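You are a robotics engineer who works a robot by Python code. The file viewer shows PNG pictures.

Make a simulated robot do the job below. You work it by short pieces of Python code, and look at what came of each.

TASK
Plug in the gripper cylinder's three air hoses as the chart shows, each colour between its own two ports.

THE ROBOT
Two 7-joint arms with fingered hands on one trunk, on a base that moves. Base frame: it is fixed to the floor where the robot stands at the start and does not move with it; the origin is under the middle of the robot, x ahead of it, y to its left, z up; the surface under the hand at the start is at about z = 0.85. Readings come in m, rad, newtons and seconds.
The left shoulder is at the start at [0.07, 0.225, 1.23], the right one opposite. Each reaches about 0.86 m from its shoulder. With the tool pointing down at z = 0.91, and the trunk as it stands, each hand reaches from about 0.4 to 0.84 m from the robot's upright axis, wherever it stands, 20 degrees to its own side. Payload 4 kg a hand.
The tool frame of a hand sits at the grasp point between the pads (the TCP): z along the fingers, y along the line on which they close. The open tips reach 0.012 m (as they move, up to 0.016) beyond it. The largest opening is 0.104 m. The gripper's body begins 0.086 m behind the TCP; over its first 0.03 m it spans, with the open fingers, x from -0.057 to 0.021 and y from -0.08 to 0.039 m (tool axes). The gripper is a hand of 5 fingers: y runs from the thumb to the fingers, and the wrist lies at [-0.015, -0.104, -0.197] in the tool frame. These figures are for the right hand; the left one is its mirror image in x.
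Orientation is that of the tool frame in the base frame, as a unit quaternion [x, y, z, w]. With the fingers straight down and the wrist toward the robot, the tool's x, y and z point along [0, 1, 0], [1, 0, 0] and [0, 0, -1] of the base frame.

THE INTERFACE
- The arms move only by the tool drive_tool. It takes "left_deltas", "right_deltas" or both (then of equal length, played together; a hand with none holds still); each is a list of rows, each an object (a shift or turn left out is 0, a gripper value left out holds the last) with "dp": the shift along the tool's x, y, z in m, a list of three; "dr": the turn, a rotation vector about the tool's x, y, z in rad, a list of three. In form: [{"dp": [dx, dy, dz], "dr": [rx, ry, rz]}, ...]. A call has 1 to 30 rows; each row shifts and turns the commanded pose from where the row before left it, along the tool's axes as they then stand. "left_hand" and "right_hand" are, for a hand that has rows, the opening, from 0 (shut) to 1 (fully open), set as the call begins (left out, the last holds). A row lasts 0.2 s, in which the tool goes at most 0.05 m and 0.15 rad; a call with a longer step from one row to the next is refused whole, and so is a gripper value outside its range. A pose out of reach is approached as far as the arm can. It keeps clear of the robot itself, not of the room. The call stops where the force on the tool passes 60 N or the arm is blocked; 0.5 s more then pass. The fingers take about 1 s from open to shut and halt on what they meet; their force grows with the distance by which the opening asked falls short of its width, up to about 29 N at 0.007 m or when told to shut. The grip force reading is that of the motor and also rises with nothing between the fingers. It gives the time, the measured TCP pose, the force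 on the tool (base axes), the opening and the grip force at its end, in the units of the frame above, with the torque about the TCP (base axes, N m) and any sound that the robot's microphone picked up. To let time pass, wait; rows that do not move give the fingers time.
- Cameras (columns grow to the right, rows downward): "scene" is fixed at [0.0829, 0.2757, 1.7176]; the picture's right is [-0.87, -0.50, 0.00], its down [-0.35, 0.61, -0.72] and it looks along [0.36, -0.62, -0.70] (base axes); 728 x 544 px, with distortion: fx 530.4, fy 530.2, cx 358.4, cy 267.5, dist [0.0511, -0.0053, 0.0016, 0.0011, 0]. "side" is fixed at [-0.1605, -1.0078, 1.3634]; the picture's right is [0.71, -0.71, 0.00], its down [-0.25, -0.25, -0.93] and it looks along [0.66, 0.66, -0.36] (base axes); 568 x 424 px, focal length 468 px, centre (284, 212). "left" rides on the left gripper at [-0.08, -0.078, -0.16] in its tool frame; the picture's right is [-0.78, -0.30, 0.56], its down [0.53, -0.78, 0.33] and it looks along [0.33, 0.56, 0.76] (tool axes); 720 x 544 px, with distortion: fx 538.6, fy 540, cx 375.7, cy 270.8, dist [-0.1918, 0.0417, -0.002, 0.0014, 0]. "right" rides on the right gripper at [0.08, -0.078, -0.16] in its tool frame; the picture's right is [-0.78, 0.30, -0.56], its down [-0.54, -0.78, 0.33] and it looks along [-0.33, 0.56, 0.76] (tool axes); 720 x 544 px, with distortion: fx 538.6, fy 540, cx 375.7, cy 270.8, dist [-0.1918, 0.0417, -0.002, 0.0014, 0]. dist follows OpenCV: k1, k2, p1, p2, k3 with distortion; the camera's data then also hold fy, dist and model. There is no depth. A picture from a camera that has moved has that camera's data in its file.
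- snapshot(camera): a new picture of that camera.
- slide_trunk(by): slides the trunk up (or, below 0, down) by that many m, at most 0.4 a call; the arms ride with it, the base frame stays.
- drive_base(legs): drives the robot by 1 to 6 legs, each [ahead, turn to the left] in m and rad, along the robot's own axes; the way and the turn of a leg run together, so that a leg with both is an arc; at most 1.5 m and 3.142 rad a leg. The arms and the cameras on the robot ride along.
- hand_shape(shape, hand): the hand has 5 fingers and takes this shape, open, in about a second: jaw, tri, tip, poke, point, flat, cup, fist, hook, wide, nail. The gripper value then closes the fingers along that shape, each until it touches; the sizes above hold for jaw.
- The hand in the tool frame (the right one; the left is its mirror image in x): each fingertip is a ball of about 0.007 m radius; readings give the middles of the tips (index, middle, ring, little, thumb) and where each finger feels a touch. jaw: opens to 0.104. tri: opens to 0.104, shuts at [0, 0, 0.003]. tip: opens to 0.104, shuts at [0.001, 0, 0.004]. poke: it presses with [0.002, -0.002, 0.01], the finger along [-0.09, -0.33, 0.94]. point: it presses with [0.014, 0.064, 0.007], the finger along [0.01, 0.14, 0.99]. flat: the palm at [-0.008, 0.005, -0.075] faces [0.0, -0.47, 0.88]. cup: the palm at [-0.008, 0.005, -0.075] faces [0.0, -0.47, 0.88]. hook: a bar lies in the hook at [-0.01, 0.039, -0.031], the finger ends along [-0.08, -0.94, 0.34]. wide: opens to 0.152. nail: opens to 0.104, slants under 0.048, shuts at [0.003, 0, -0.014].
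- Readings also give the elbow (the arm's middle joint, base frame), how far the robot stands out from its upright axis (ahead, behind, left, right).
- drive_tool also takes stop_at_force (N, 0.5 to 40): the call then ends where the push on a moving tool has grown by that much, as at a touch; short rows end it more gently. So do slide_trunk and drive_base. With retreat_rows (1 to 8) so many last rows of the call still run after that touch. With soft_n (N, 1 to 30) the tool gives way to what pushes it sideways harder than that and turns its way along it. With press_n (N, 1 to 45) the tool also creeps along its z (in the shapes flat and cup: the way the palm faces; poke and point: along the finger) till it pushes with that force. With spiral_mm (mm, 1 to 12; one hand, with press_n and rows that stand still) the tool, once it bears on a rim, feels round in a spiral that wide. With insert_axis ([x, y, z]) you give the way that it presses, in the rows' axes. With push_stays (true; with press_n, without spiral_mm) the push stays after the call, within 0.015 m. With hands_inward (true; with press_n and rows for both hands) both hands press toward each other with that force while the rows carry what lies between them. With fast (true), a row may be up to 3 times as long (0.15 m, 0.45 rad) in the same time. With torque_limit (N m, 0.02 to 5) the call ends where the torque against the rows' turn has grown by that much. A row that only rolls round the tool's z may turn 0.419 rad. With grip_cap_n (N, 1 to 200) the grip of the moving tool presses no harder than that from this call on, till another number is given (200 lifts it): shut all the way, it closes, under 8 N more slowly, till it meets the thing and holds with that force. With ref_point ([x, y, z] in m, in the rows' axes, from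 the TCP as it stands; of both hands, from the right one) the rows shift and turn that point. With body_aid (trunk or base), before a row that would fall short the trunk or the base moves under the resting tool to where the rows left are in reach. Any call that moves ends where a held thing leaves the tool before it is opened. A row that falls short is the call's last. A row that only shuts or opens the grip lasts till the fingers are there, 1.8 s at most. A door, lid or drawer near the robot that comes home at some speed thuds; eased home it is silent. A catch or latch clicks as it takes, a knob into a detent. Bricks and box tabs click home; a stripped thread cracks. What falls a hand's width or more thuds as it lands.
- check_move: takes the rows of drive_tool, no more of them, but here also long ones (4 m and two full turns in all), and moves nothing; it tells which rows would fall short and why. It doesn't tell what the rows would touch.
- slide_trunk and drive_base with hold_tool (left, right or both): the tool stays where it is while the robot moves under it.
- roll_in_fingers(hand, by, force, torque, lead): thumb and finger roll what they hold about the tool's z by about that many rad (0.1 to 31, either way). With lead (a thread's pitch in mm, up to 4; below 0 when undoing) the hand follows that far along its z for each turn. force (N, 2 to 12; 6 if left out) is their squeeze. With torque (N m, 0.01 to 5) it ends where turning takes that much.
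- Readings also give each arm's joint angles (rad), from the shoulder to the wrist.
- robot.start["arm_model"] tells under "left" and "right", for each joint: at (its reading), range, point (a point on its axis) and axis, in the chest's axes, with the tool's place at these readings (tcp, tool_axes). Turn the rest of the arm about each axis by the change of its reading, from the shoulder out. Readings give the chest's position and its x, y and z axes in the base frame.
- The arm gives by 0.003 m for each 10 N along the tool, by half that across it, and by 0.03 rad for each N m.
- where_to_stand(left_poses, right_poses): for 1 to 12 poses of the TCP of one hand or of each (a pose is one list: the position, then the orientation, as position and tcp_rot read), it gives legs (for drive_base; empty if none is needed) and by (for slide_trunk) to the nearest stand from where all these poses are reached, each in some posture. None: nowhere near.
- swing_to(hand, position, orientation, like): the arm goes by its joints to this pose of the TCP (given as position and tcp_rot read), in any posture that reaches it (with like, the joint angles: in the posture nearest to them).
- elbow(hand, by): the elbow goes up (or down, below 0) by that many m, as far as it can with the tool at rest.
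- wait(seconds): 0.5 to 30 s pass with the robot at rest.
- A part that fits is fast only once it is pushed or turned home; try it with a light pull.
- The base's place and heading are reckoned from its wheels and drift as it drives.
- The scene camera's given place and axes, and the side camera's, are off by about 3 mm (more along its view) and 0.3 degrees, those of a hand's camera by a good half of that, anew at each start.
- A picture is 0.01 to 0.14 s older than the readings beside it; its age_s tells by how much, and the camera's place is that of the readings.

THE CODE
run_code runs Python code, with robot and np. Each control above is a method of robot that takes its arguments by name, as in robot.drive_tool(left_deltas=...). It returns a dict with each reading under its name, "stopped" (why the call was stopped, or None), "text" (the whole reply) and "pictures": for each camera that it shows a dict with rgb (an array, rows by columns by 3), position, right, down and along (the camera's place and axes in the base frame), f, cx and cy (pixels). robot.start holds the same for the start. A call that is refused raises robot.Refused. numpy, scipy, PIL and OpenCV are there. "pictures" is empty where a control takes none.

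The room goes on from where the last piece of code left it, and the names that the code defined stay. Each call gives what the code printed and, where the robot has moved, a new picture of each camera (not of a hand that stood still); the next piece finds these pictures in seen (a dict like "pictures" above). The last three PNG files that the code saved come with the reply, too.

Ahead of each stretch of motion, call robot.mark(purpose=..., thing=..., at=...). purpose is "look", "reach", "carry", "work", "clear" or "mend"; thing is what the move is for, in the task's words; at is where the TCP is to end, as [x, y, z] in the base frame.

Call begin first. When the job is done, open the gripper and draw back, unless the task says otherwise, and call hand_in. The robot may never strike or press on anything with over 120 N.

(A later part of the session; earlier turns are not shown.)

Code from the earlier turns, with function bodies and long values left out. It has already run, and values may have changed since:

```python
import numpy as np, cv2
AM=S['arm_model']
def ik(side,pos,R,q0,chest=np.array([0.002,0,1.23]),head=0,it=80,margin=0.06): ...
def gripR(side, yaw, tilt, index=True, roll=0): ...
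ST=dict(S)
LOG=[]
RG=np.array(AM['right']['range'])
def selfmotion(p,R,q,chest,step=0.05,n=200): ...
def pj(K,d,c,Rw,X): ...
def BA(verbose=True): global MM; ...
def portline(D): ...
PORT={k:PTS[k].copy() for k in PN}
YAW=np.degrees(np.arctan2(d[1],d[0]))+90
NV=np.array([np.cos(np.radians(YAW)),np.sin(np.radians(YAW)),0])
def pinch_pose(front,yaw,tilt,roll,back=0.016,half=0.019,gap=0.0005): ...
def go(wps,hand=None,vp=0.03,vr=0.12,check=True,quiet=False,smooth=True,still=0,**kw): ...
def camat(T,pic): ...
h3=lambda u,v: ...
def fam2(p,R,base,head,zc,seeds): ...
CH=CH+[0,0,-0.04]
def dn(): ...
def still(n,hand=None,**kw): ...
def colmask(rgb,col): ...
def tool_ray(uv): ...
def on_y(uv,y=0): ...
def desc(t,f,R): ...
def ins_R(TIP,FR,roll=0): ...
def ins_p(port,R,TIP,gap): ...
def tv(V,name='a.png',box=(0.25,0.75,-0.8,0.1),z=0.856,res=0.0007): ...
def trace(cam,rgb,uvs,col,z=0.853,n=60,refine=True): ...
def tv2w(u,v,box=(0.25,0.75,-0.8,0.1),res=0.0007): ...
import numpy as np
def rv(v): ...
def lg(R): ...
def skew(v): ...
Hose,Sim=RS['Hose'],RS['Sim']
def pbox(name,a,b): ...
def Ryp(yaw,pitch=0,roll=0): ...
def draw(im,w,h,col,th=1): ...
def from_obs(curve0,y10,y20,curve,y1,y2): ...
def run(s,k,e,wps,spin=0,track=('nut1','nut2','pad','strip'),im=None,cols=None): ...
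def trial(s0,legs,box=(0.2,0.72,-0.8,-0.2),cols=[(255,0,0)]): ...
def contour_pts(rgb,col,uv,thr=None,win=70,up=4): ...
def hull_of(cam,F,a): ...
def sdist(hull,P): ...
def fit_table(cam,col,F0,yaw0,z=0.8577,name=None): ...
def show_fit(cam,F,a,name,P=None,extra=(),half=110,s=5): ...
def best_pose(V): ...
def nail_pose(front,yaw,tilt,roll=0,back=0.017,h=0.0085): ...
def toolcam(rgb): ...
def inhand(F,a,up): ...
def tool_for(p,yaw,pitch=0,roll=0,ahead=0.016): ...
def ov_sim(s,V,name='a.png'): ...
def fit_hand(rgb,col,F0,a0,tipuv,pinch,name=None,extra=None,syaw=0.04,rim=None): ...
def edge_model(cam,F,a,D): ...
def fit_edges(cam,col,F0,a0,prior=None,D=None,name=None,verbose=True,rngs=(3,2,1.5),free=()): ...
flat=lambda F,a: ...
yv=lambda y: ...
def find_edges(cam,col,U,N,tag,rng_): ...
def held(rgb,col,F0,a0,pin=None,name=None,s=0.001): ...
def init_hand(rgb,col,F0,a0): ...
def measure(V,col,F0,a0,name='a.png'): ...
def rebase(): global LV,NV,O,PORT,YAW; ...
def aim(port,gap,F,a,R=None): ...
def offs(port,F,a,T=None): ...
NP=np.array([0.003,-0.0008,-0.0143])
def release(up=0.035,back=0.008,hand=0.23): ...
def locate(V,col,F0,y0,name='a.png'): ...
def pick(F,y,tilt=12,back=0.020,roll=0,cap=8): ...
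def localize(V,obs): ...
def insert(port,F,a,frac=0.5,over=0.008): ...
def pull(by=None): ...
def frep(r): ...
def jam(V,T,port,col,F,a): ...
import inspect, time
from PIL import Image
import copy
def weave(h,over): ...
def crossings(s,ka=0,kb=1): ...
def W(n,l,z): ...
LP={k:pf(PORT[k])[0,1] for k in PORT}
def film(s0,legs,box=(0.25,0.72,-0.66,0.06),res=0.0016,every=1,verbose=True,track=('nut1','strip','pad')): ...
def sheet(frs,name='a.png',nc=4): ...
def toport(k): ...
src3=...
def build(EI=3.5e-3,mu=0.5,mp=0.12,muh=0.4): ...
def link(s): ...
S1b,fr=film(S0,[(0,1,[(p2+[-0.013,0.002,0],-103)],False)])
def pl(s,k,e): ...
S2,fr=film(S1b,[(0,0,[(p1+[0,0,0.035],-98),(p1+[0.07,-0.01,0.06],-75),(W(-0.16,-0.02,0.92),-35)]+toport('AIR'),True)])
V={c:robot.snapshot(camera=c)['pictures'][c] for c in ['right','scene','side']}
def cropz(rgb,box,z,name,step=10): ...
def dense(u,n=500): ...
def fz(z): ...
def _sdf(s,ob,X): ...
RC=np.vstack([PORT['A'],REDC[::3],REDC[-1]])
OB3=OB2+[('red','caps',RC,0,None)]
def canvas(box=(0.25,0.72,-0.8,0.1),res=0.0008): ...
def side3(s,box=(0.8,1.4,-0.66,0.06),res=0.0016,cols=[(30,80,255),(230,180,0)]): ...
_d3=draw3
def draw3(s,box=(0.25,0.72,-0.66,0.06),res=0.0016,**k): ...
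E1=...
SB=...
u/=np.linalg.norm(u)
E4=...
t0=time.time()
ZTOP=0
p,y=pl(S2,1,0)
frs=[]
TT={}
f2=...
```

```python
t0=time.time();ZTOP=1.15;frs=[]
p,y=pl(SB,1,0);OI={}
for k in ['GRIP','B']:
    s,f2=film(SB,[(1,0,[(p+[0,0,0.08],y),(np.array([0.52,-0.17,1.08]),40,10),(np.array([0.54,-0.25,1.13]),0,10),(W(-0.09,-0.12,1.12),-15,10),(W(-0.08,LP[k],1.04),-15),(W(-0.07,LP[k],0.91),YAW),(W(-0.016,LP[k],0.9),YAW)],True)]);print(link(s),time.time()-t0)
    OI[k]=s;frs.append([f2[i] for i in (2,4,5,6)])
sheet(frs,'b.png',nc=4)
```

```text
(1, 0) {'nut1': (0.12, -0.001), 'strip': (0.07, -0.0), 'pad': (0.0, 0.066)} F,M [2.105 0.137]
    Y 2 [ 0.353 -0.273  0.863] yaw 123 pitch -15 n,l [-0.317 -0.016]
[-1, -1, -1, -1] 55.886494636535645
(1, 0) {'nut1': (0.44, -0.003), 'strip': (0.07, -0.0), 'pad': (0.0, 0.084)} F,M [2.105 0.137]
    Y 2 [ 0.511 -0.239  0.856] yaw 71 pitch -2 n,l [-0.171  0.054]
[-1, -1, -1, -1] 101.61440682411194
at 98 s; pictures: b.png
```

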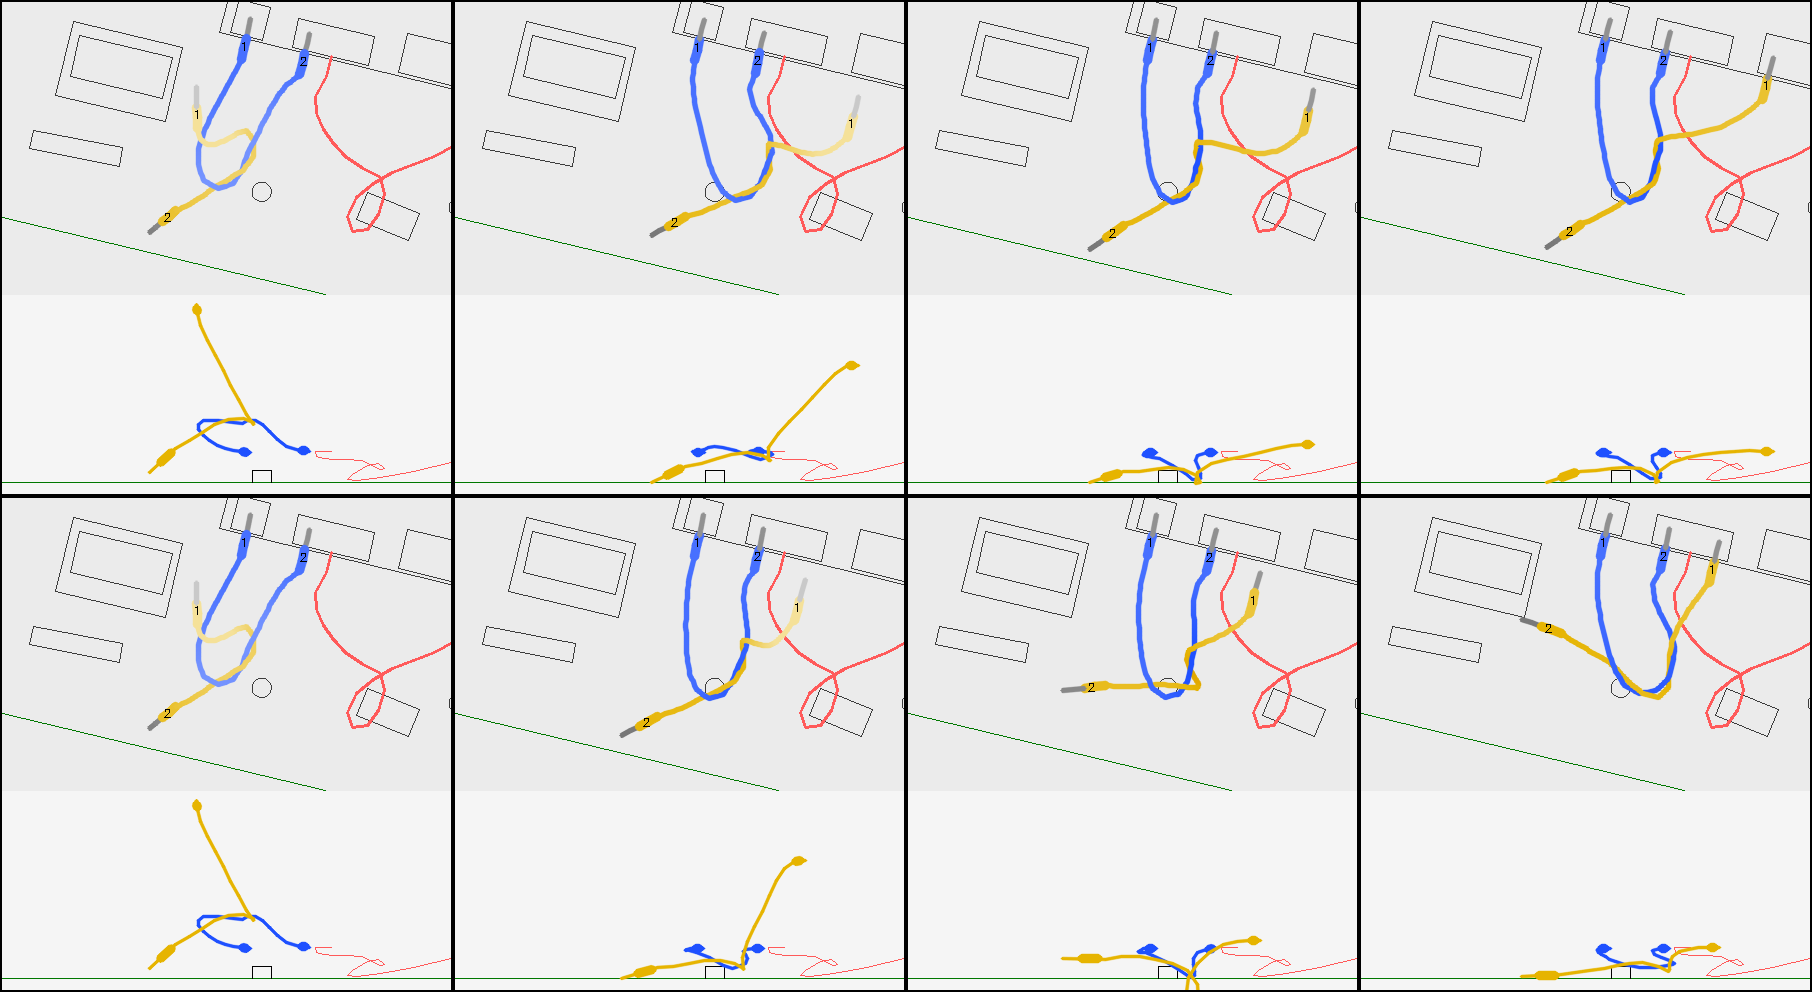

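```python
def film2(s0,steps,box=(0.25,0.72,-0.66,0.06),res=0.0016,track=('nut1','strip','pad'),ds=0.002):
    # steps: list of dict(hold=(k,e,p,ypr), post=xy or None)
    s=copy.deepcopy(s0);fr=[]
    for st in steps:
        mx={n:0. for n in track};mt=[0,0]
        k,e,tp,a=st['hold'];h=s.h[k];p,R=h.hold[e][:2] if e in h.hold else h.plug(e);tp=np.array(tp,float);w=lg(Ryp(*a)@R.T)
        ob=[o for o in s.obst if o[0]=='post'];s.obst=[o for o in s.obst if o[0]!='post'];q1=st.get('post')
        q0=ob[0][2][:2] if ob and q1 is not None else q1
        n=int(np.ceil(max(np.linalg.norm(tp-p),np.linalg.norm(w)*0.15,0 if q1 is None else np.linalg.norm(np.array(q1)-q0),0.02)/ds))
        base=list(s.obst)
        for t in np.arange(1,n+1)/n:
            h.hold[e]=(p+(tp-p)*t,rv(w*t)@R,0)
            if q1 is not None: s.obst=base+[('post','cyl',np.r_[np.array(q0)+(np.array(q1)-q0)*t,0.89],0,np.array([0.008,0,0.06]))]
            s.step(8)
            for nn in track: mx[nn]=max(mx[nn],np.linalg.norm(s.force[nn][0][:2]))
            f,tq=s.force[('hold',k,e)];mt=[max(mt[0],np.linalg.norm(f)),max(mt[1],np.linalg.norm(tq))]
        im=draw3(s,box,res=res)
        if q1 is not None: cv2.circle(im,(int((box[3]-q1[1])/res),int((box[1]-q1[0])/res)),5,(0,0,0),-1)
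        fr.append(im);print({n:round(float(v),2) for n,v in mx.items()},np.round(mt,3),link(s),[(('BY'[kk]+str(e_+1)),hh.plug(e_)[0].round(3).tolist(),round(pl(s,kk,e_)[1])) for kk,hh in enumerate(s.h) for e_ in (0,1) if e_ not in hh.hold])
    return s,fr
t0=time.time();ZTOP=1.1
p,y=pl(S2,1,0)
Hh=lambda p,*a:(1,0,p,a)
PA,fr=film2(S2,[dict(hold=Hh(p+[0,0,0.06],y)),dict(hold=Hh([0.53,-0.22,0.97],10)),dict(hold=Hh([0.52,-0.40,0.97],-30)),
 dict(hold=Hh([0.52,-0.42,0.97],-30),post=(0.45,-0.25)),dict(hold=Hh([0.52,-0.44,0.97],-30),post=(0.45,-0.16)),dict(hold=Hh([0.52,-0.47,0.98],-30),post=(0.44,-0.10)),dict(hold=Hh([0.52,-0.52,0.98],-25),post=(0.44,-0.06)),dict(hold=Hh(W(-0.085,LP['GRIP'],0.95),YAW),post=(0.44,-0.06)),dict(hold=Hh(W(-0.016,LP['GRIP'],0.9),YAW))])
print(time.time()-t0);sheet([fr[1:]],'b.png',nc=4)
```

```text
{'nut1': 0.06, 'strip': 0.0, 'pad': 0.0} [0.612 0.035] [-1, -1, -1, -1] [('B2', [0.358, -0.391, 0.856], -121), ('Y2', [0.447, -0.072, 0.855], 93)]
{'nut1': 0.06, 'strip': 0.09, 'pad': 0.0} [0.636 0.048] [-1, -1, -1, -1] [('B2', [0.352, -0.42, 0.856], -111), ('Y2', [0.456, -0.101, 0.856], 81)]
{'nut1': 0.0, 'strip': 0.17, 'pad': 0.0} [1.171 0.049] [-1, -1, -1] [('B2', [0.322, -0.427, 0.856], -112), ('Y2', [0.453, -0.117, 0.856], 80)]
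{'nut1': 0.0, 'strip': 0.13, 'pad': 0.0} [0.629 0.051] [-1, -1, -1] [('B2', [0.322, -0.428, 0.857], -117), ('Y2', [0.453, -0.119, 0.856], 81)]
{'nut1': 0.0, 'strip': 0.26, 'pad': 0.0} [0.666 0.052] [-1, -1, -1] [('B2', [0.325, -0.418, 0.857], -122), ('Y2', [0.45, -0.124, 0.856], 80)]
{'nut1': 0.0, 'strip': 0.0, 'pad': 0.0} [0.759 0.055] [-1, -1, -1] [('B2', [0.332, -0.45, 0.857], -122), ('Y2', [0.432, -0.151, 0.857], 89)]
{'nut1': 0.0, 'strip': 0.0, 'pad': 0.0} [0.808 0.059] [-1, -1, -1] [('B2', [0.334, -0.491, 0.857], -121), ('Y2', [0.45, -0.207, 0.858], 78)]
{'nut1': 0.58, 'strip': 0.0, 'pad': 0.0} [1.101 0.072] [-1, -1, -1] [('B2', [0.339, -0.504, 0.857], -117), ('Y2', [0.455, -0.236, 0.858], 70)]
{'nut1': 0.78, 'strip': 0.0, 'pad': 0.0} [1.328 0.071] [-1, -1, -1] [('B2', [0.343, -0.51, 0.856], -126), ('Y2', [0.424, -0.269, 0.856], 76)]
37.49091172218323
at 98 s; pictures: b.png
```

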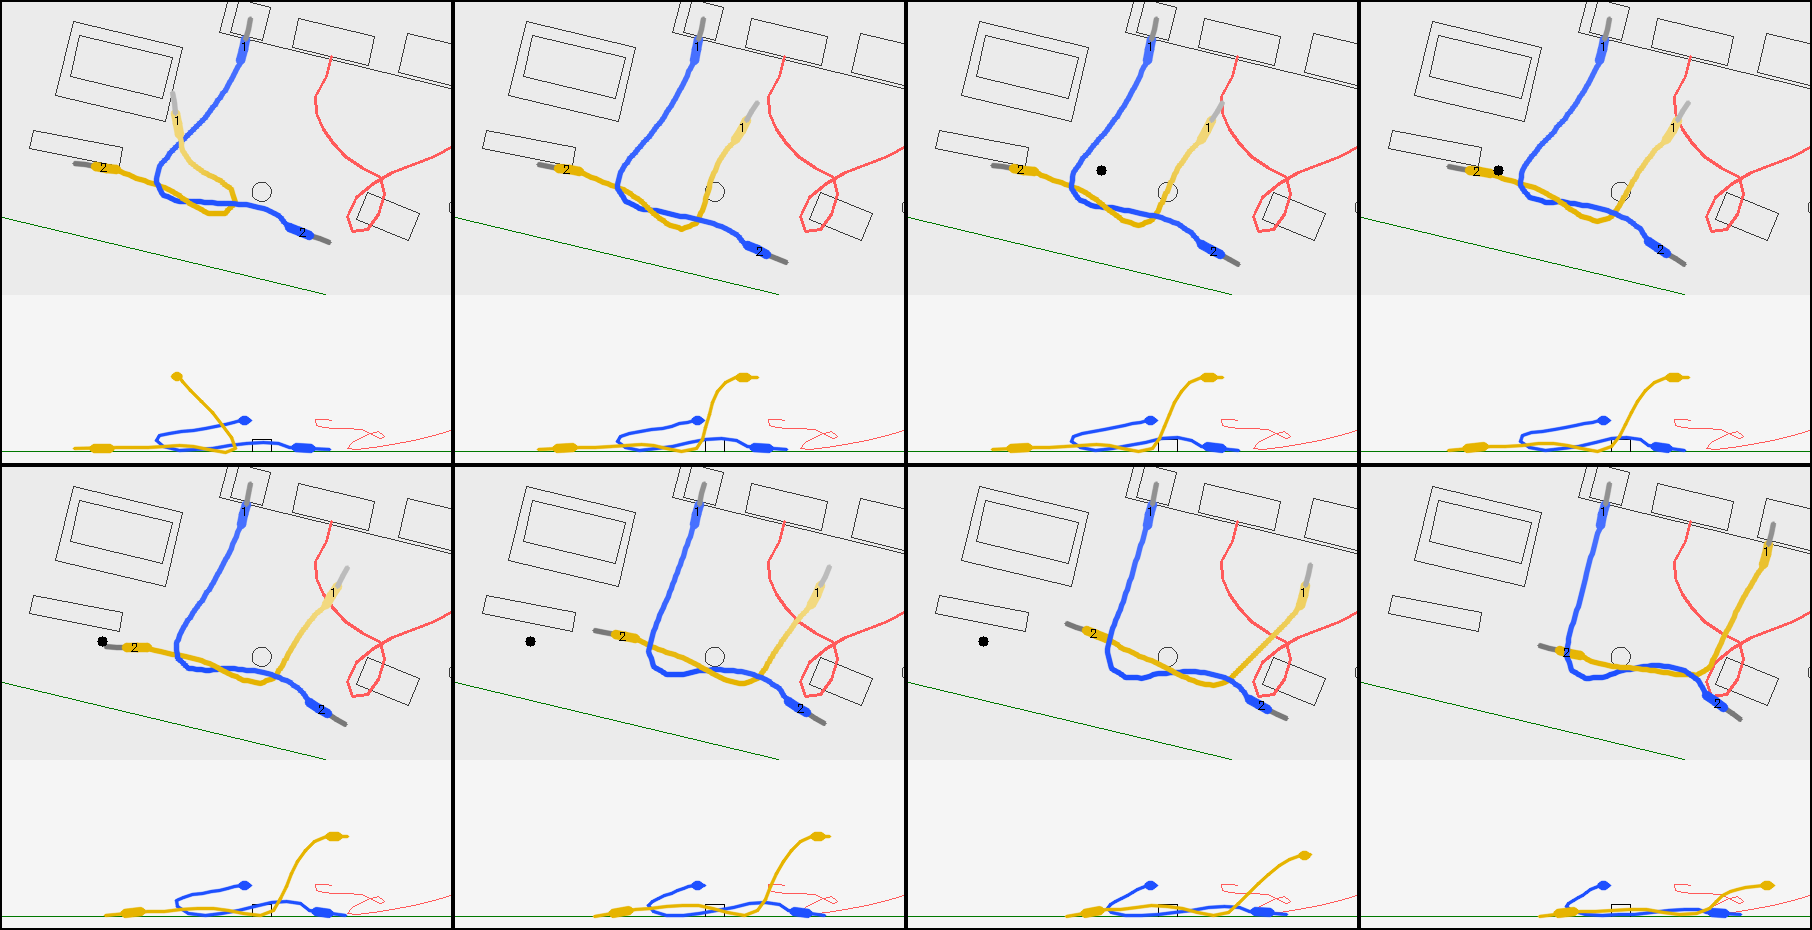

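```python
src4=src3.replace("        for it in range(iters):\n","        P0=[h.p0.copy() for h in H_]\n        for h in H_:\n            if getattr(h,'vel',None) is not None: h.p0=h.p0+0.8*h.vel[0];h.R=rv(0.8*h.vel[1])@h.R\n        for it in range(iters):\n")
src4=src4.replace("    def move(s,k,e","        for k,h in enumerate(H_):\n            h.vel=(h.p0-P0[k],lg(h.R@R0[k].transpose(0,2,1)))\n            if np.abs(h.geo()[1]-X0[po[k]:po[k+1]]).max()>0.0045: h.vel=(h.vel[0]*0.4,h.vel[1]*0.4)\n    def move(s,k,e")
src4=src4.replace("d[i],n[i],s.muh,100.)","d[i],n[i],s.muh,300.)").replace("&(d>-0.006)","&(d>-0.012)").replace("n,s.mu,30.)","n,s.mu,60.)")
exec(src4);_sdf0=Sim.sdf;Sim.sdf=_sdf
def conv(s):
    hs=[]
    for h in s.h:
        g=Hose.__new__(Hose);g.__dict__=copy.deepcopy(h.__dict__);hs.append(g)
    n=Sim.__new__(Sim);n.__dict__=dict(s.__dict__);n.h=hs;n.obst=list(OB3);n.force={};return n
t0=time.time();ZTOP=0
S1c=conv(S1b);p1,_=pl(S1c,0,0)
S2,fr=film(S1c,[(0,0,[(p1+[0,0,0.035],-98),(p1+[0.07,0.0,0.07],-75),(W(-0.16,-0.0,0.93),-35)]+toport('AIR'),True)]);print(link(S2),time.time()-t0)
p,y=pl(S2,1,0)
PA,fr2=film2(S2,[dict(hold=Hh(p+[0,0,0.06],y)),dict(hold=Hh([0.53,-0.22,0.97],10)),dict(hold=Hh([0.52,-0.40,0.97],-30)),
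 dict(hold=Hh([0.52,-0.42,0.97],-30),post=(0.45,-0.27)),dict(hold=Hh([0.52,-0.44,0.97],-30),post=(0.45,-0.16)),dict(hold=Hh([0.52,-0.47,0.98],-30),post=(0.44,-0.10)),dict(hold=Hh([0.52,-0.52,0.98],-25),post=(0.44,-0.06)),dict(hold=Hh(W(-0.085,LP['GRIP'],0.95),YAW),post=(0.44,-0.06)),dict(hold=Hh(W(-0.016,LP['GRIP'],0.9),YAW))])
print(time.time()-t0);sheet([fr[1:]+fr2[1:]],'b.png',nc=4)
```

```text
(0, 0) {'nut1': (0.23, -0.0), 'strip': (0.11, -0.0), 'pad': (0.0, 0.064)} F,M [0.806 0.037]
    B 2 [ 0.363 -0.405  0.857] yaw -110 pitch -2 n,l [-0.277 -0.142]
    Y 1 [ 0.508 -0.104  0.863] yaw 71 pitch -7 n,l [-0.205  0.184]
    Y 2 [ 0.458 -0.084  0.856] yaw 88 pitch 6 n,l [-0.258  0.192]
[-1, -1, -1, -1] 15.604451656341553
{'nut1': 0.23, 'strip': 0.12, 'pad': 0.0} [0.641 0.035] [-1, -1, -1, -1] [('B2', [0.361, -0.404, 0.857], -112), ('Y2', [0.458, -0.082, 0.856], 87)]
{'nut1': 0.22, 'strip': 0.09, 'pad': 0.0} [0.928 0.06 ] [-1, -1, -1, -1] [('B2', [0.353, -0.426, 0.857], -110), ('Y2', [0.454, -0.107, 0.857], 81)]
{'nut1': 0.0, 'strip': 0.11, 'pad': 0.0} [0.807 0.048] [-1, -1, -1] [('B2', [0.317, -0.439, 0.857], -113), ('Y2', [0.45, -0.131, 0.857], 80)]
{'nut1': 0.0, 'strip': 0.09, 'pad': 0.0} [0.599 0.049] [-1, -1, -1] [('B2', [0.317, -0.439, 0.857], -117), ('Y2', [0.45, -0.132, 0.857], 80)]
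{'nut1': 0.0, 'strip': 0.16, 'pad': 0.0} [0.702 0.05 ] [-1, -1, -1] [('B2', [0.33, -0.36, 0.858], -125), ('Y2', [0.448, -0.13, 0.857], 76)]
{'nut1': 0.0, 'strip': 0.0, 'pad': 0.0} [1.066 0.059] [-1, -1, -1] [('B2', [0.355, -0.374, 0.863], -123), ('Y2', [0.453, -0.184, 0.858], 82)]
{'nut1': 0.59, 'strip': 0.0, 'pad': 0.0} [1.025 0.059] [-1, -1, -1] [('B2', [0.362, -0.399, 0.862], -114), ('Y2', [0.45, -0.202, 0.858], 77)]
{'nut1': 0.59, 'strip': 0.0, 'pad': 0.0} [1.015 0.059] [-1, -1, -1] [('B2', [0.346, -0.45, 0.861], -116), ('Y2', [0.433, -0.254, 0.858], 76)]
{'nut1': 0.8, 'strip': 0.0, 'pad': 0.0} [1.152 0.052] [-1, -1] [('B2', [0.363, -0.475, 0.858], -111), ('Y2', [0.418, -0.277, 0.858], 79)]
50.62507128715515
at 98 s; pictures: b.png
```

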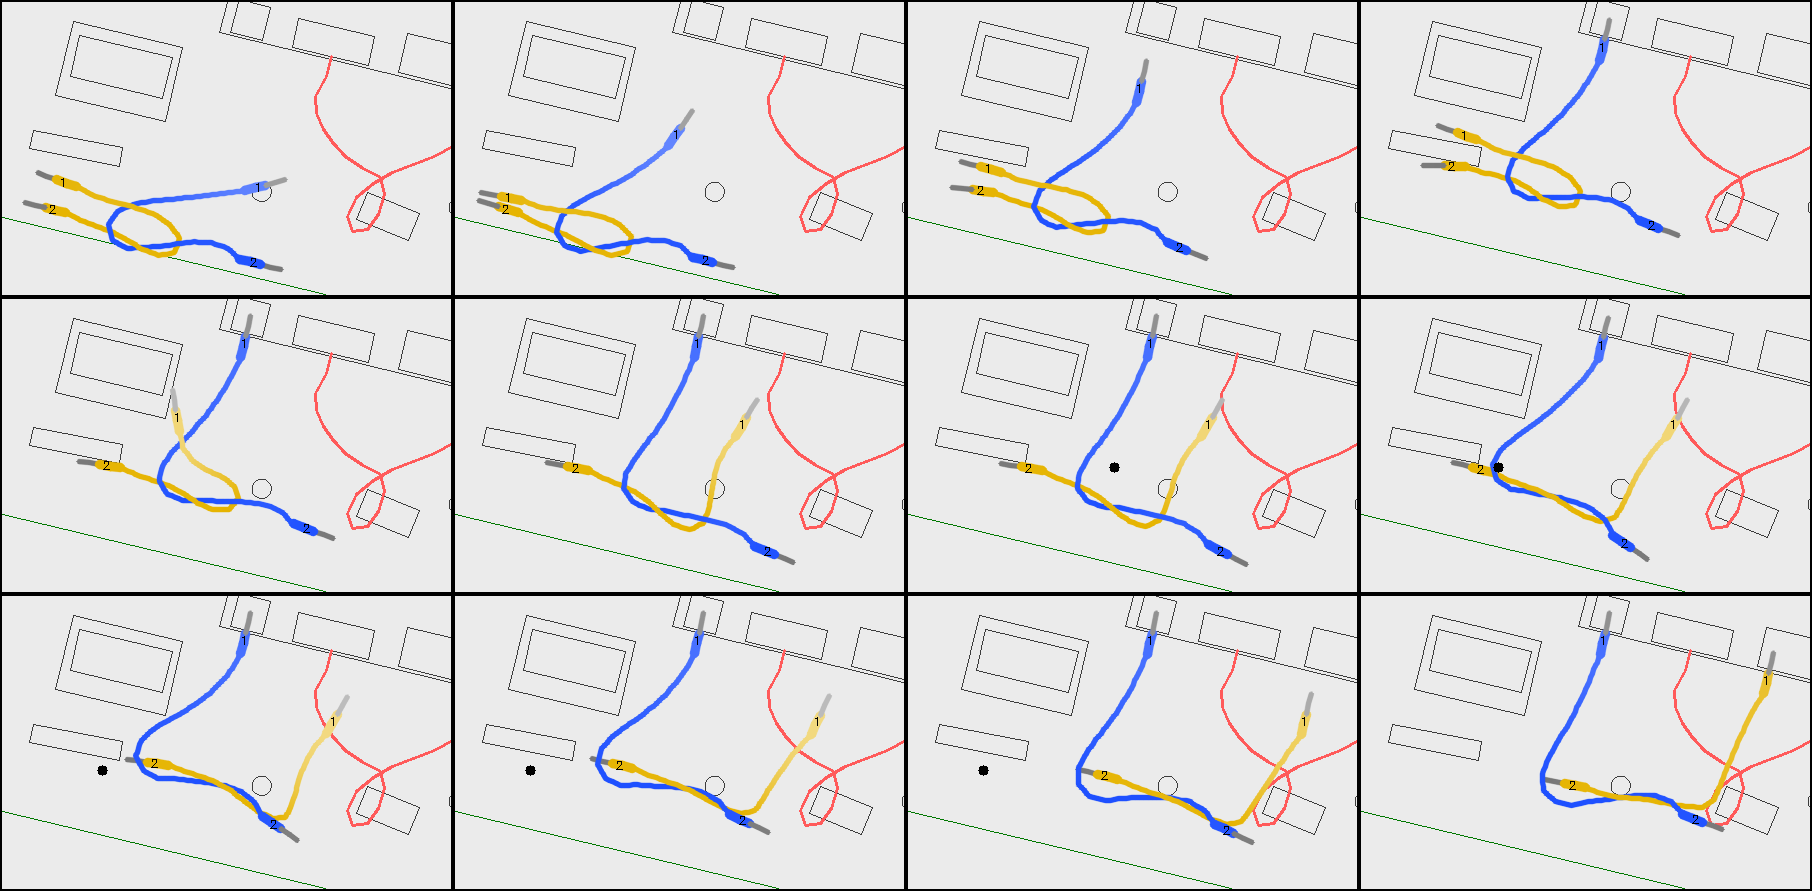

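```python
qf=np.array(ST['right_joint angles']);qn=np.array(AM['right']['at'])
def fam(p,R,chest=CH,seeds=None):
    res=[]
    for nm,sg in (('flip',1),('norm',-1)):
        found=None
        rng=np.random.default_rng(0)
        for t in range(14):
            q0=(qf if sg>0 else qn)+ (0 if t==0 else rng.normal(0,0.6,7));q0[5]=sg*abs(q0[5]);q0=np.clip(q0,RG[:,0]+.1,RG[:,1]-.1)
            r=ik('right',p,R,q0,chest=chest,margin=0.03)
            if r[1]<1e-3 and r[2]<1e-2 and r[0][5]*sg>0:
                sm=selfmotion(np.array(p),R,r[0],chest,0.1,60)
                if sm:
                    key=tuple(np.round(sm[0][0]+sm[-1][0],0))
                    if any(np.abs(np.array(key)-k).max()<1.5 for k in res): continue
                    res.append(np.array(key));print('   ',nm,sm[0][0].round(2),sm[0][1].round(2),'->',sm[-1][0].round(2),sm[-1][1].round(2))
for nm,F,y in [('B1',(0.353,-0.365,0),-98),('B2',(0.35,-0.42,0),-115),('Y1',(0.5,-0.12,0),87),('Y2',(0.345,-0.26,0),123),('Y2b',(0.41,-0.155,0),109)]:
    print(nm);fam(*nail_pose(F,y,12))
for k,roll in [('AIR',5),('P',-20),('B',25),('GRIP',0)]:
    R=gripR('right',YAW,10,True,roll);print(k);fam(PORT[k]-0.02*NV-R@NP,R)
```

```text
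B1
    flip [ 2.09  0.87 -2.56  1.87 -1.    1.52  0.85] [ 0.27 -0.47  1.21] -> [ 1.29  1.1  -1.49  1.87 -1.32  1.98  1.05] [ 0.23 -0.51  1.07]
    norm [ 2.07  0.89 -2.53  1.87  2.13 -1.53 -2.29] [ 0.27 -0.47  1.21] -> [ 1.27  1.1  -1.46  1.87  1.82 -2.   -2.09] [ 0.23 -0.51  1.07]
    norm [-0.9   2.53  0.24  1.87  2.39 -1.28 -2.49] [ 0.3  -0.41  1.27] -> [-1.13  2.21  0.71  1.87  2.08 -1.59 -2.25] [ 0.26 -0.48  1.19]
B2
    flip [ 2.06  1.08 -2.5   1.72 -1.    1.62  0.9 ] [ 0.23 -0.51  1.18] -> [ 1.15  1.21 -1.31  1.72 -1.3   1.99  1.07] [ 0.19 -0.53  1.07]
    norm [ 2.1   1.05 -2.56  1.72  2.17 -1.59 -2.26] [ 0.23 -0.51  1.19] -> [ 1.15  1.21 -1.3   1.72  1.84 -1.99 -2.07] [ 0.19 -0.53  1.07]
    norm [-0.85  2.54 -0.    1.72  2.63 -1.25 -2.62] [ 0.29 -0.41  1.28] -> [-1.12  2.05  0.7   1.72  2.12 -1.64 -2.22] [ 0.22 -0.51  1.18]
Y1
    flip [ 2.12  0.58 -2.56  2.17 -2.5   0.73 -0.94] [ 0.32 -0.4   1.25] -> [ 0.35  0.29 -0.32  2.17 -2.85  1.72 -2.52] [ 0.2  -0.31  0.83]
    norm [-1.03  2.55  0.59  2.17  0.65 -0.73  2.19] [ 0.32 -0.4   1.25] -> [-1.14  2.44  0.75  2.17  0.69 -0.83  2.02] [ 0.31 -0.43  1.21]
    norm [ 2.12  0.58 -2.56  2.17  0.64 -0.72  2.21] [ 0.32 -0.4   1.25] -> [ 0.28 -0.38  0.1   2.17 -0.18 -1.76 -0.1 ] [ 0.17 -0.1   0.83]
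Y2
    norm [ 0.01  0.31  0.48  2.34  1.04 -1.97 -0.29] [ 0.09 -0.33  0.81] -> [-1.13  1.43  0.83  2.34  1.47 -0.73  0.09] [ 0.05 -0.55  1.09]
    norm [ 2.28  1.76 -2.54  2.34  1.45 -0.8   0.08] [ 0.04 -0.55  1.07] -> [-0.36  2.15 -0.33  2.34  2.79 -0.02 -0.97] [ 0.15 -0.5   1.28]
Y2b
    flip [ 2.1   1.04 -2.53  2.36 -2.47  0.6  -1.63] [ 0.23 -0.5   1.19] -> [ 0.13  0.27 -0.    2.36 -2.52  1.8  -2.99] [ 0.13 -0.31  0.81]
    flip [ 0.17 -0.11  0.19  2.36 -2.78  1.99  2.91] [ 0.14 -0.19  0.8 ] -> [ 0.16 -0.06  0.16  2.36 -2.74  1.97  2.97] [ 0.14 -0.21  0.8 ]
    norm [ 2.1   1.04 -2.53  2.36  0.67 -0.6   1.5 ] [ 0.23 -0.5   1.19] -> [ 0.17 -0.14  0.2   2.36  0.34 -2.   -0.26] [ 0.15 -0.18  0.8 ]
    norm [-0.78  2.56  0.17  2.36 -0.07 -0.43  2.54] [ 0.28 -0.4   1.3 ] -> [-1.14  2.04  0.73  2.36  0.73 -0.65  1.4 ] [ 0.22 -0.51  1.17]
AIR
    flip [ 1.99  0.36 -2.56  1.21 -1.35  1.33 -0.63] [ 0.36 -0.33  1.23] -> [ 1.28  0.55 -1.14  1.21 -2.44  2.   -0.86] [ 0.35 -0.38  1.04]
    norm [ 1.99  0.36 -2.55  1.21  1.78 -1.34  2.51] [ 0.36 -0.33  1.23] -> [ 1.27  0.55 -1.13  1.21  0.69 -2.01  2.28] [ 0.35 -0.38  1.04]
    norm [ 1.08 -0.4   0.71  1.21 -1.37 -1.63  1.28] [ 0.35 -0.11  0.99] -> [ 0.93 -0.03  0.06  1.21 -0.72 -2.    1.5 ] [ 0.35 -0.22  0.94]
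P
    flip [ 1.88  0.42 -2.54  1.21 -1.74  1.59 -0.62] [ 0.37 -0.35  1.2 ] -> [ 1.43  0.64 -1.6   1.21 -2.48  2.   -0.87] [ 0.34 -0.41  1.08]
    norm [ 1.02 -0.38  0.81  1.21 -1.78 -1.33  1.29] [ 0.34 -0.11  0.97] -> [ 0.86  0.27 -0.32  1.21 -0.66 -2.    1.53] [ 0.32 -0.31  0.92]
B
    flip [ 2.08  0.88 -2.56  1.21 -1.31  1.13 -1.08] [ 0.27 -0.47  1.21] -> [ 0.88  0.64 -0.11  1.21 -2.82  1.96 -1.5 ] [ 0.29 -0.42  0.97]
    norm [-0.93  2.56  0.01  1.21  2.44 -0.84  1.84] [ 0.3  -0.4   1.27] -> [-1.13  2.2   0.74  1.21  1.73 -1.2   2.08] [ 0.26 -0.48  1.19]
    norm [ 2.08  0.89 -2.54  1.21  1.83 -1.13  2.06] [ 0.27 -0.47  1.21] -> [ 2.01  0.09  2.38  1.21 -2.51 -0.82  1.08] [ 0.37 -0.27  1.24]
GRIP
    flip [ 2.    0.91 -2.5   1.19 -1.78  1.29 -0.97] [ 0.27 -0.48  1.19] -> [ 0.94  0.87 -0.55  1.19 -2.83  1.81 -1.43] [ 0.26 -0.47  1.  ]
    norm [-0.99  2.55  0.01  1.2   1.89 -0.93  2.14] [ 0.31 -0.41  1.25] -> [-1.15  2.23  0.67  1.19  1.35 -1.3   2.16] [ 0.27 -0.48  1.19]
    norm [ 2.01  0.9  -2.52  1.2   1.38 -1.28  2.17] [ 0.27 -0.48  1.19] -> [ 1.89  0.05  2.27  1.2  -2.86 -0.62  1.34] [ 0.39 -0.26  1.21]
at 98 s; pictures: none, as the robot has not moved
```

```python
t0=time.time();ZTOP=0
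p,y=pl(S2,0,1)
SB,f1=film(S2,[(0,1,[(p+[0,0,0.05],y),(p+[0.05,0.02,0.13],-80),(W(-0.17,LP['P']+0.02,0.99),-30)]+toport('P'),True)],every=0);print(link(SB),time.time()-t0)
ZTOP=1.12;frs=[]
p,y=pl(SB,1,1)
for k in ['B','GRIP']:
    s,f2=film(SB,[(1,1,[(p+[0,0,0.1],y),(np.array([0.47,-0.22,1.05]),50,10),(W(-0.13,-0.1,1.06),0,10),(W(-0.09,LP[k],1.0),-15),(W(-0.07,LP[k],0.91),YAW),(W(-0.016,LP[k],0.9),YAW)],True)]);print(link(s),time.time()-t0)
    OI['2'+k]=s;frs.append([f2[i] for i in (1,2,3,5)])
sheet(frs,'b.png',nc=4)
```

```text
(0, 1) {'nut1': (0.27, -0.0), 'strip': (0.19, -0.001), 'pad': (0.0, 0.064)} F,M [0.865 0.065]
    Y 1 [ 0.494 -0.145  0.859] yaw 85 pitch -7 n,l [-0.209  0.141]
    Y 2 [ 0.427 -0.163  0.856] yaw 101 pitch 4 n,l [-0.27   0.108]
[-1, -1, -1, -1] 19.008951902389526
(1, 1) {'nut1': (0.0, 0.014), 'strip': (0.1, -0.0), 'pad': (0.0, 0.035)} F,M [1.284 0.08 ]
    Y 1 [ 0.612 -0.406  0.857] yaw 38 pitch -2 n,l [-0.034 -0.086]
[-1, -1, -1] 46.265902280807495
(1, 1) {'nut1': (0.0, 0.014), 'strip': (0.1, -0.0), 'pad': (0.0, 0.021)} F,M [3.329 0.09 ]
    Y 1 [ 0.496 -0.652  0.857] yaw -65 pitch -0 n,l [-0.091 -0.352]
[-1, -1] 76.95031189918518
at 98 s; pictures: b.png
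```

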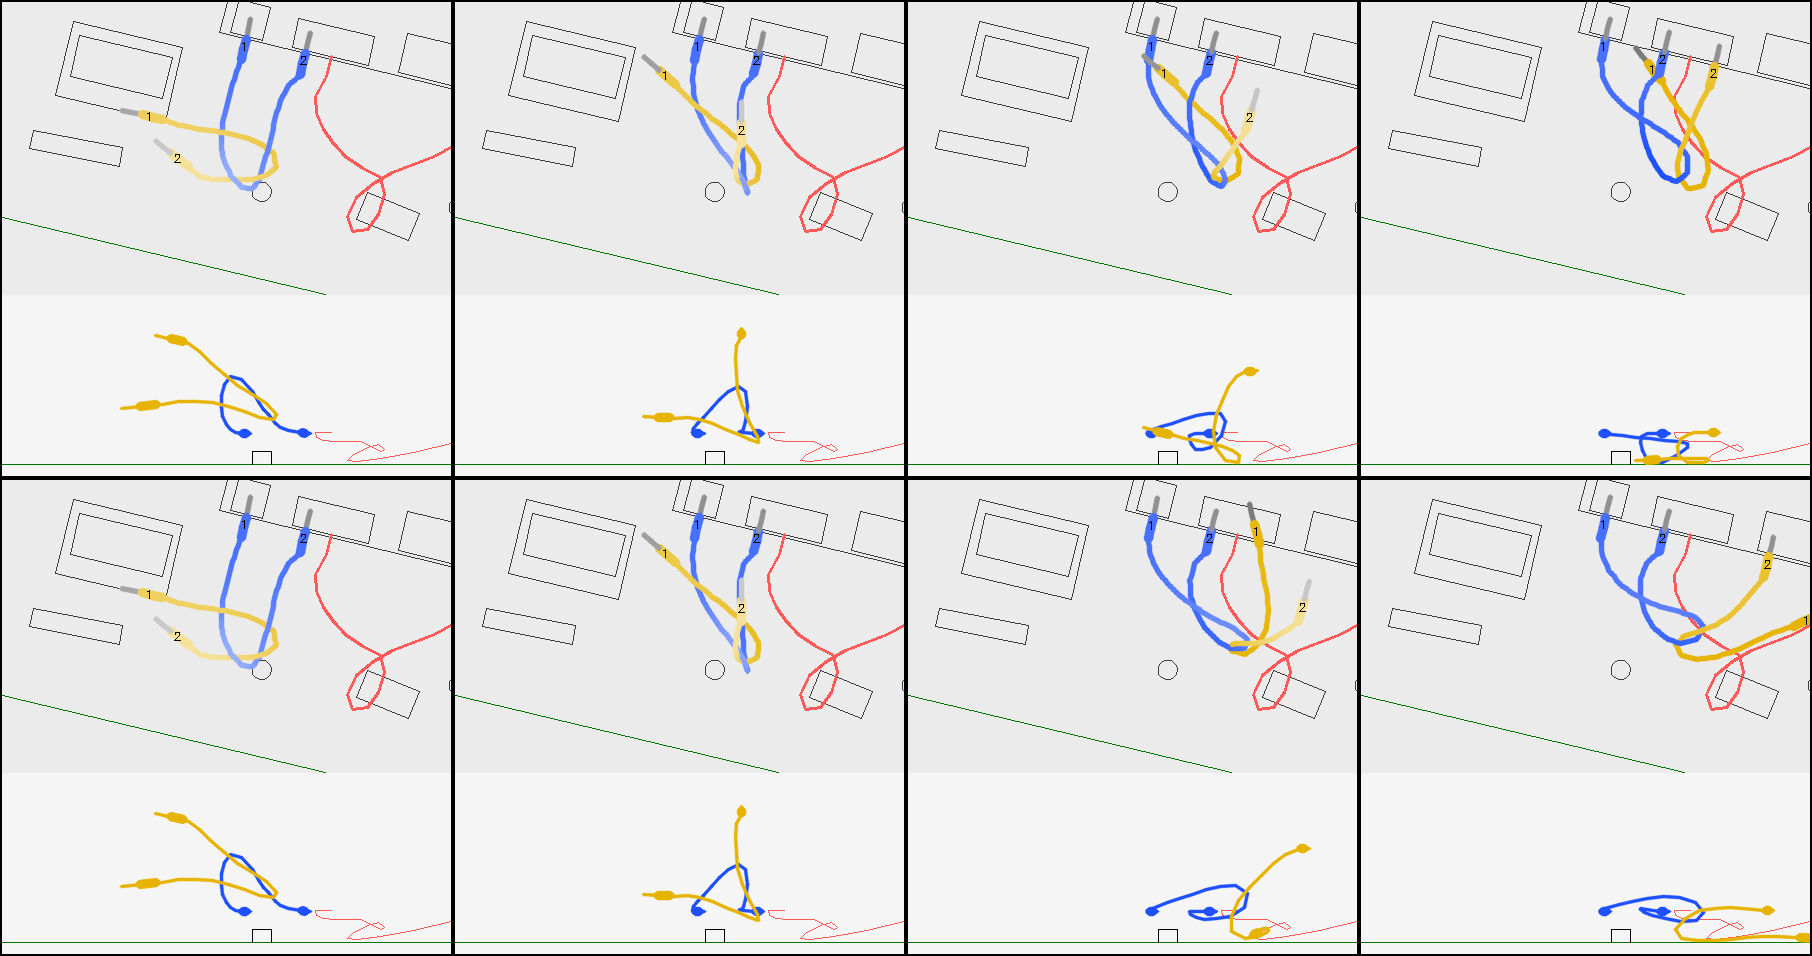

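```python
t0=time.time();ZTOP=1.12
p,y=pl(SB,1,0);k='B'
s,f2=film(SB,[(1,0,[(p+[0,0,0.08],y),(np.array([0.52,-0.18,1.06]),40,10),(np.array([0.54,-0.27,1.10]),0,10),(W(-0.09,-0.13,1.08),-15,10),(W(-0.075,LP[k],1.0),-15),(W(-0.065,LP[k],0.91),YAW),(W(-0.016,LP[k],0.9),YAW)],True)]);print(link(s),time.time()-t0)
OI['1B']=s;p,y=pl(s,1,1);k='GRIP'
s,f3=film(s,[(1,1,[(p+[0,0,0.1],y),(W(-0.14,-0.05,1.04),20),(W(-0.1,-0.18,1.04),-10),(W(-0.075,LP[k],0.98),-15),(W(-0.065,LP[k],0.91),YAW),(W(-0.016,LP[k],0.9),YAW)],True)]);print(link(s),time.time()-t0)
OI['1B2']=s;print({k:(v[0].round(2),v[1].round(3)) for k,v in s.force.items() if k[0]=='hold'})
sheet([[f2[i] for i in (2,4,5,6)],[f3[i] for i in (1,2,4,5)]],'b.png',nc=4)
```

```text
(1, 0) {'nut1': (0.46, -0.001), 'strip': (0.03, 0.0), 'pad': (0.0, 0.075)} F,M [1.642 0.114]
    Y 2 [ 0.6   -0.326  0.858] yaw 27 pitch -7 n,l [-0.065 -0.011]
[-1, -1, -1, -1] 29.3506920337677
(1, 1) {'nut1': (0.0, 0.007), 'strip': (0.0, 0.207), 'pad': (0.0, 0.071)} F,M [5.212 0.156]
[-1, -1, 1, -1, -1, -1] 54.734421730041504
{('hold', 0, 0): (array([-1.17, -1.64, -0.3 ]), array([0.037, 0.003, 0.119])), ('hold', 0, 1): (array([ 0.75, -0.44, -0.53]), array([ 0.012, -0.022,  0.043])), ('hold', 1, 0): (array([0.54, 0.33, 0.07]), array([ 0.029, -0.006, -0.036])), ('hold', 1, 1): (array([-0.6 ,  1.6 ,  0.33]), array([ 0.02 ,  0.016, -0.078]))}
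at 98 s; pictures: b.png
```

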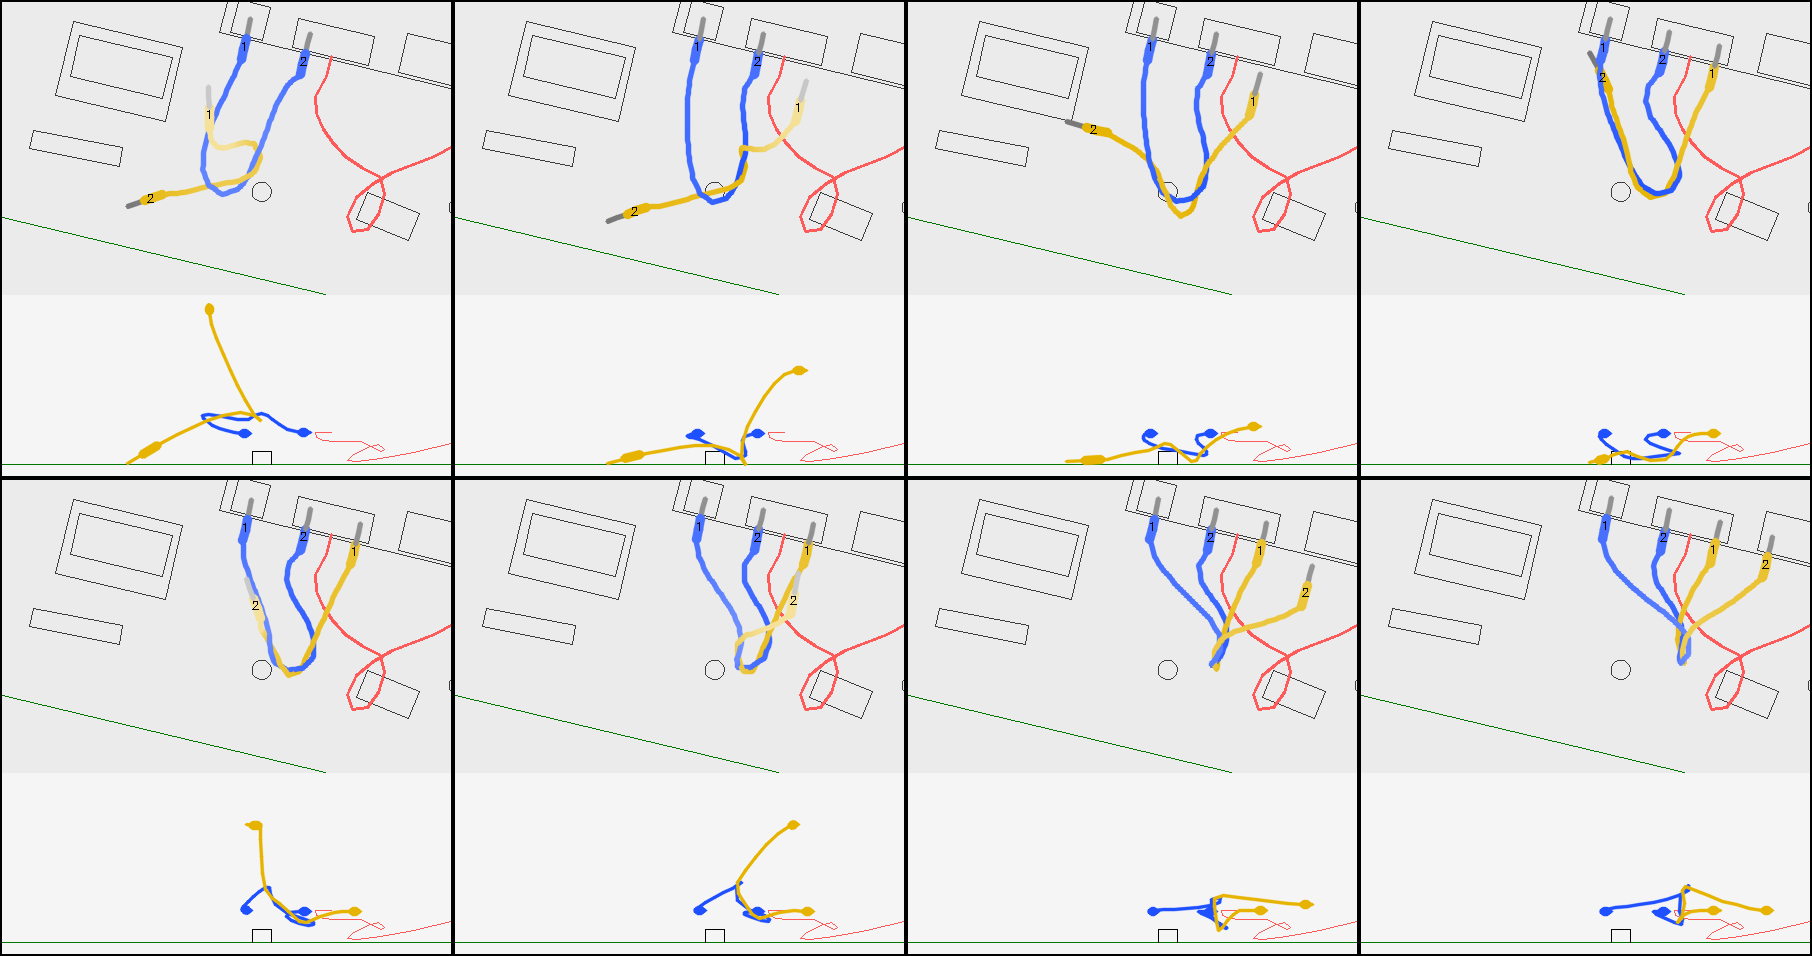

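```python
tv(V,'a.png',box=(0.25,0.75,-0.55,0.5),res=0.0007)
Image.fromarray(robot.snapshot(camera='left')['pictures']['left']['rgb']).save('b.png')
print(ST['left_position'],ST['left_joint angles'],ST['left_elbow'])
```

```text
[0.6126, -0.0018, 1.0551] [1.314, 0.019, -0.735, 1.461, 0.476, -1.941, 0.792] [0.3917, 0.2189, 1.0489]
at 98 s; pictures: a.png, b.png
```

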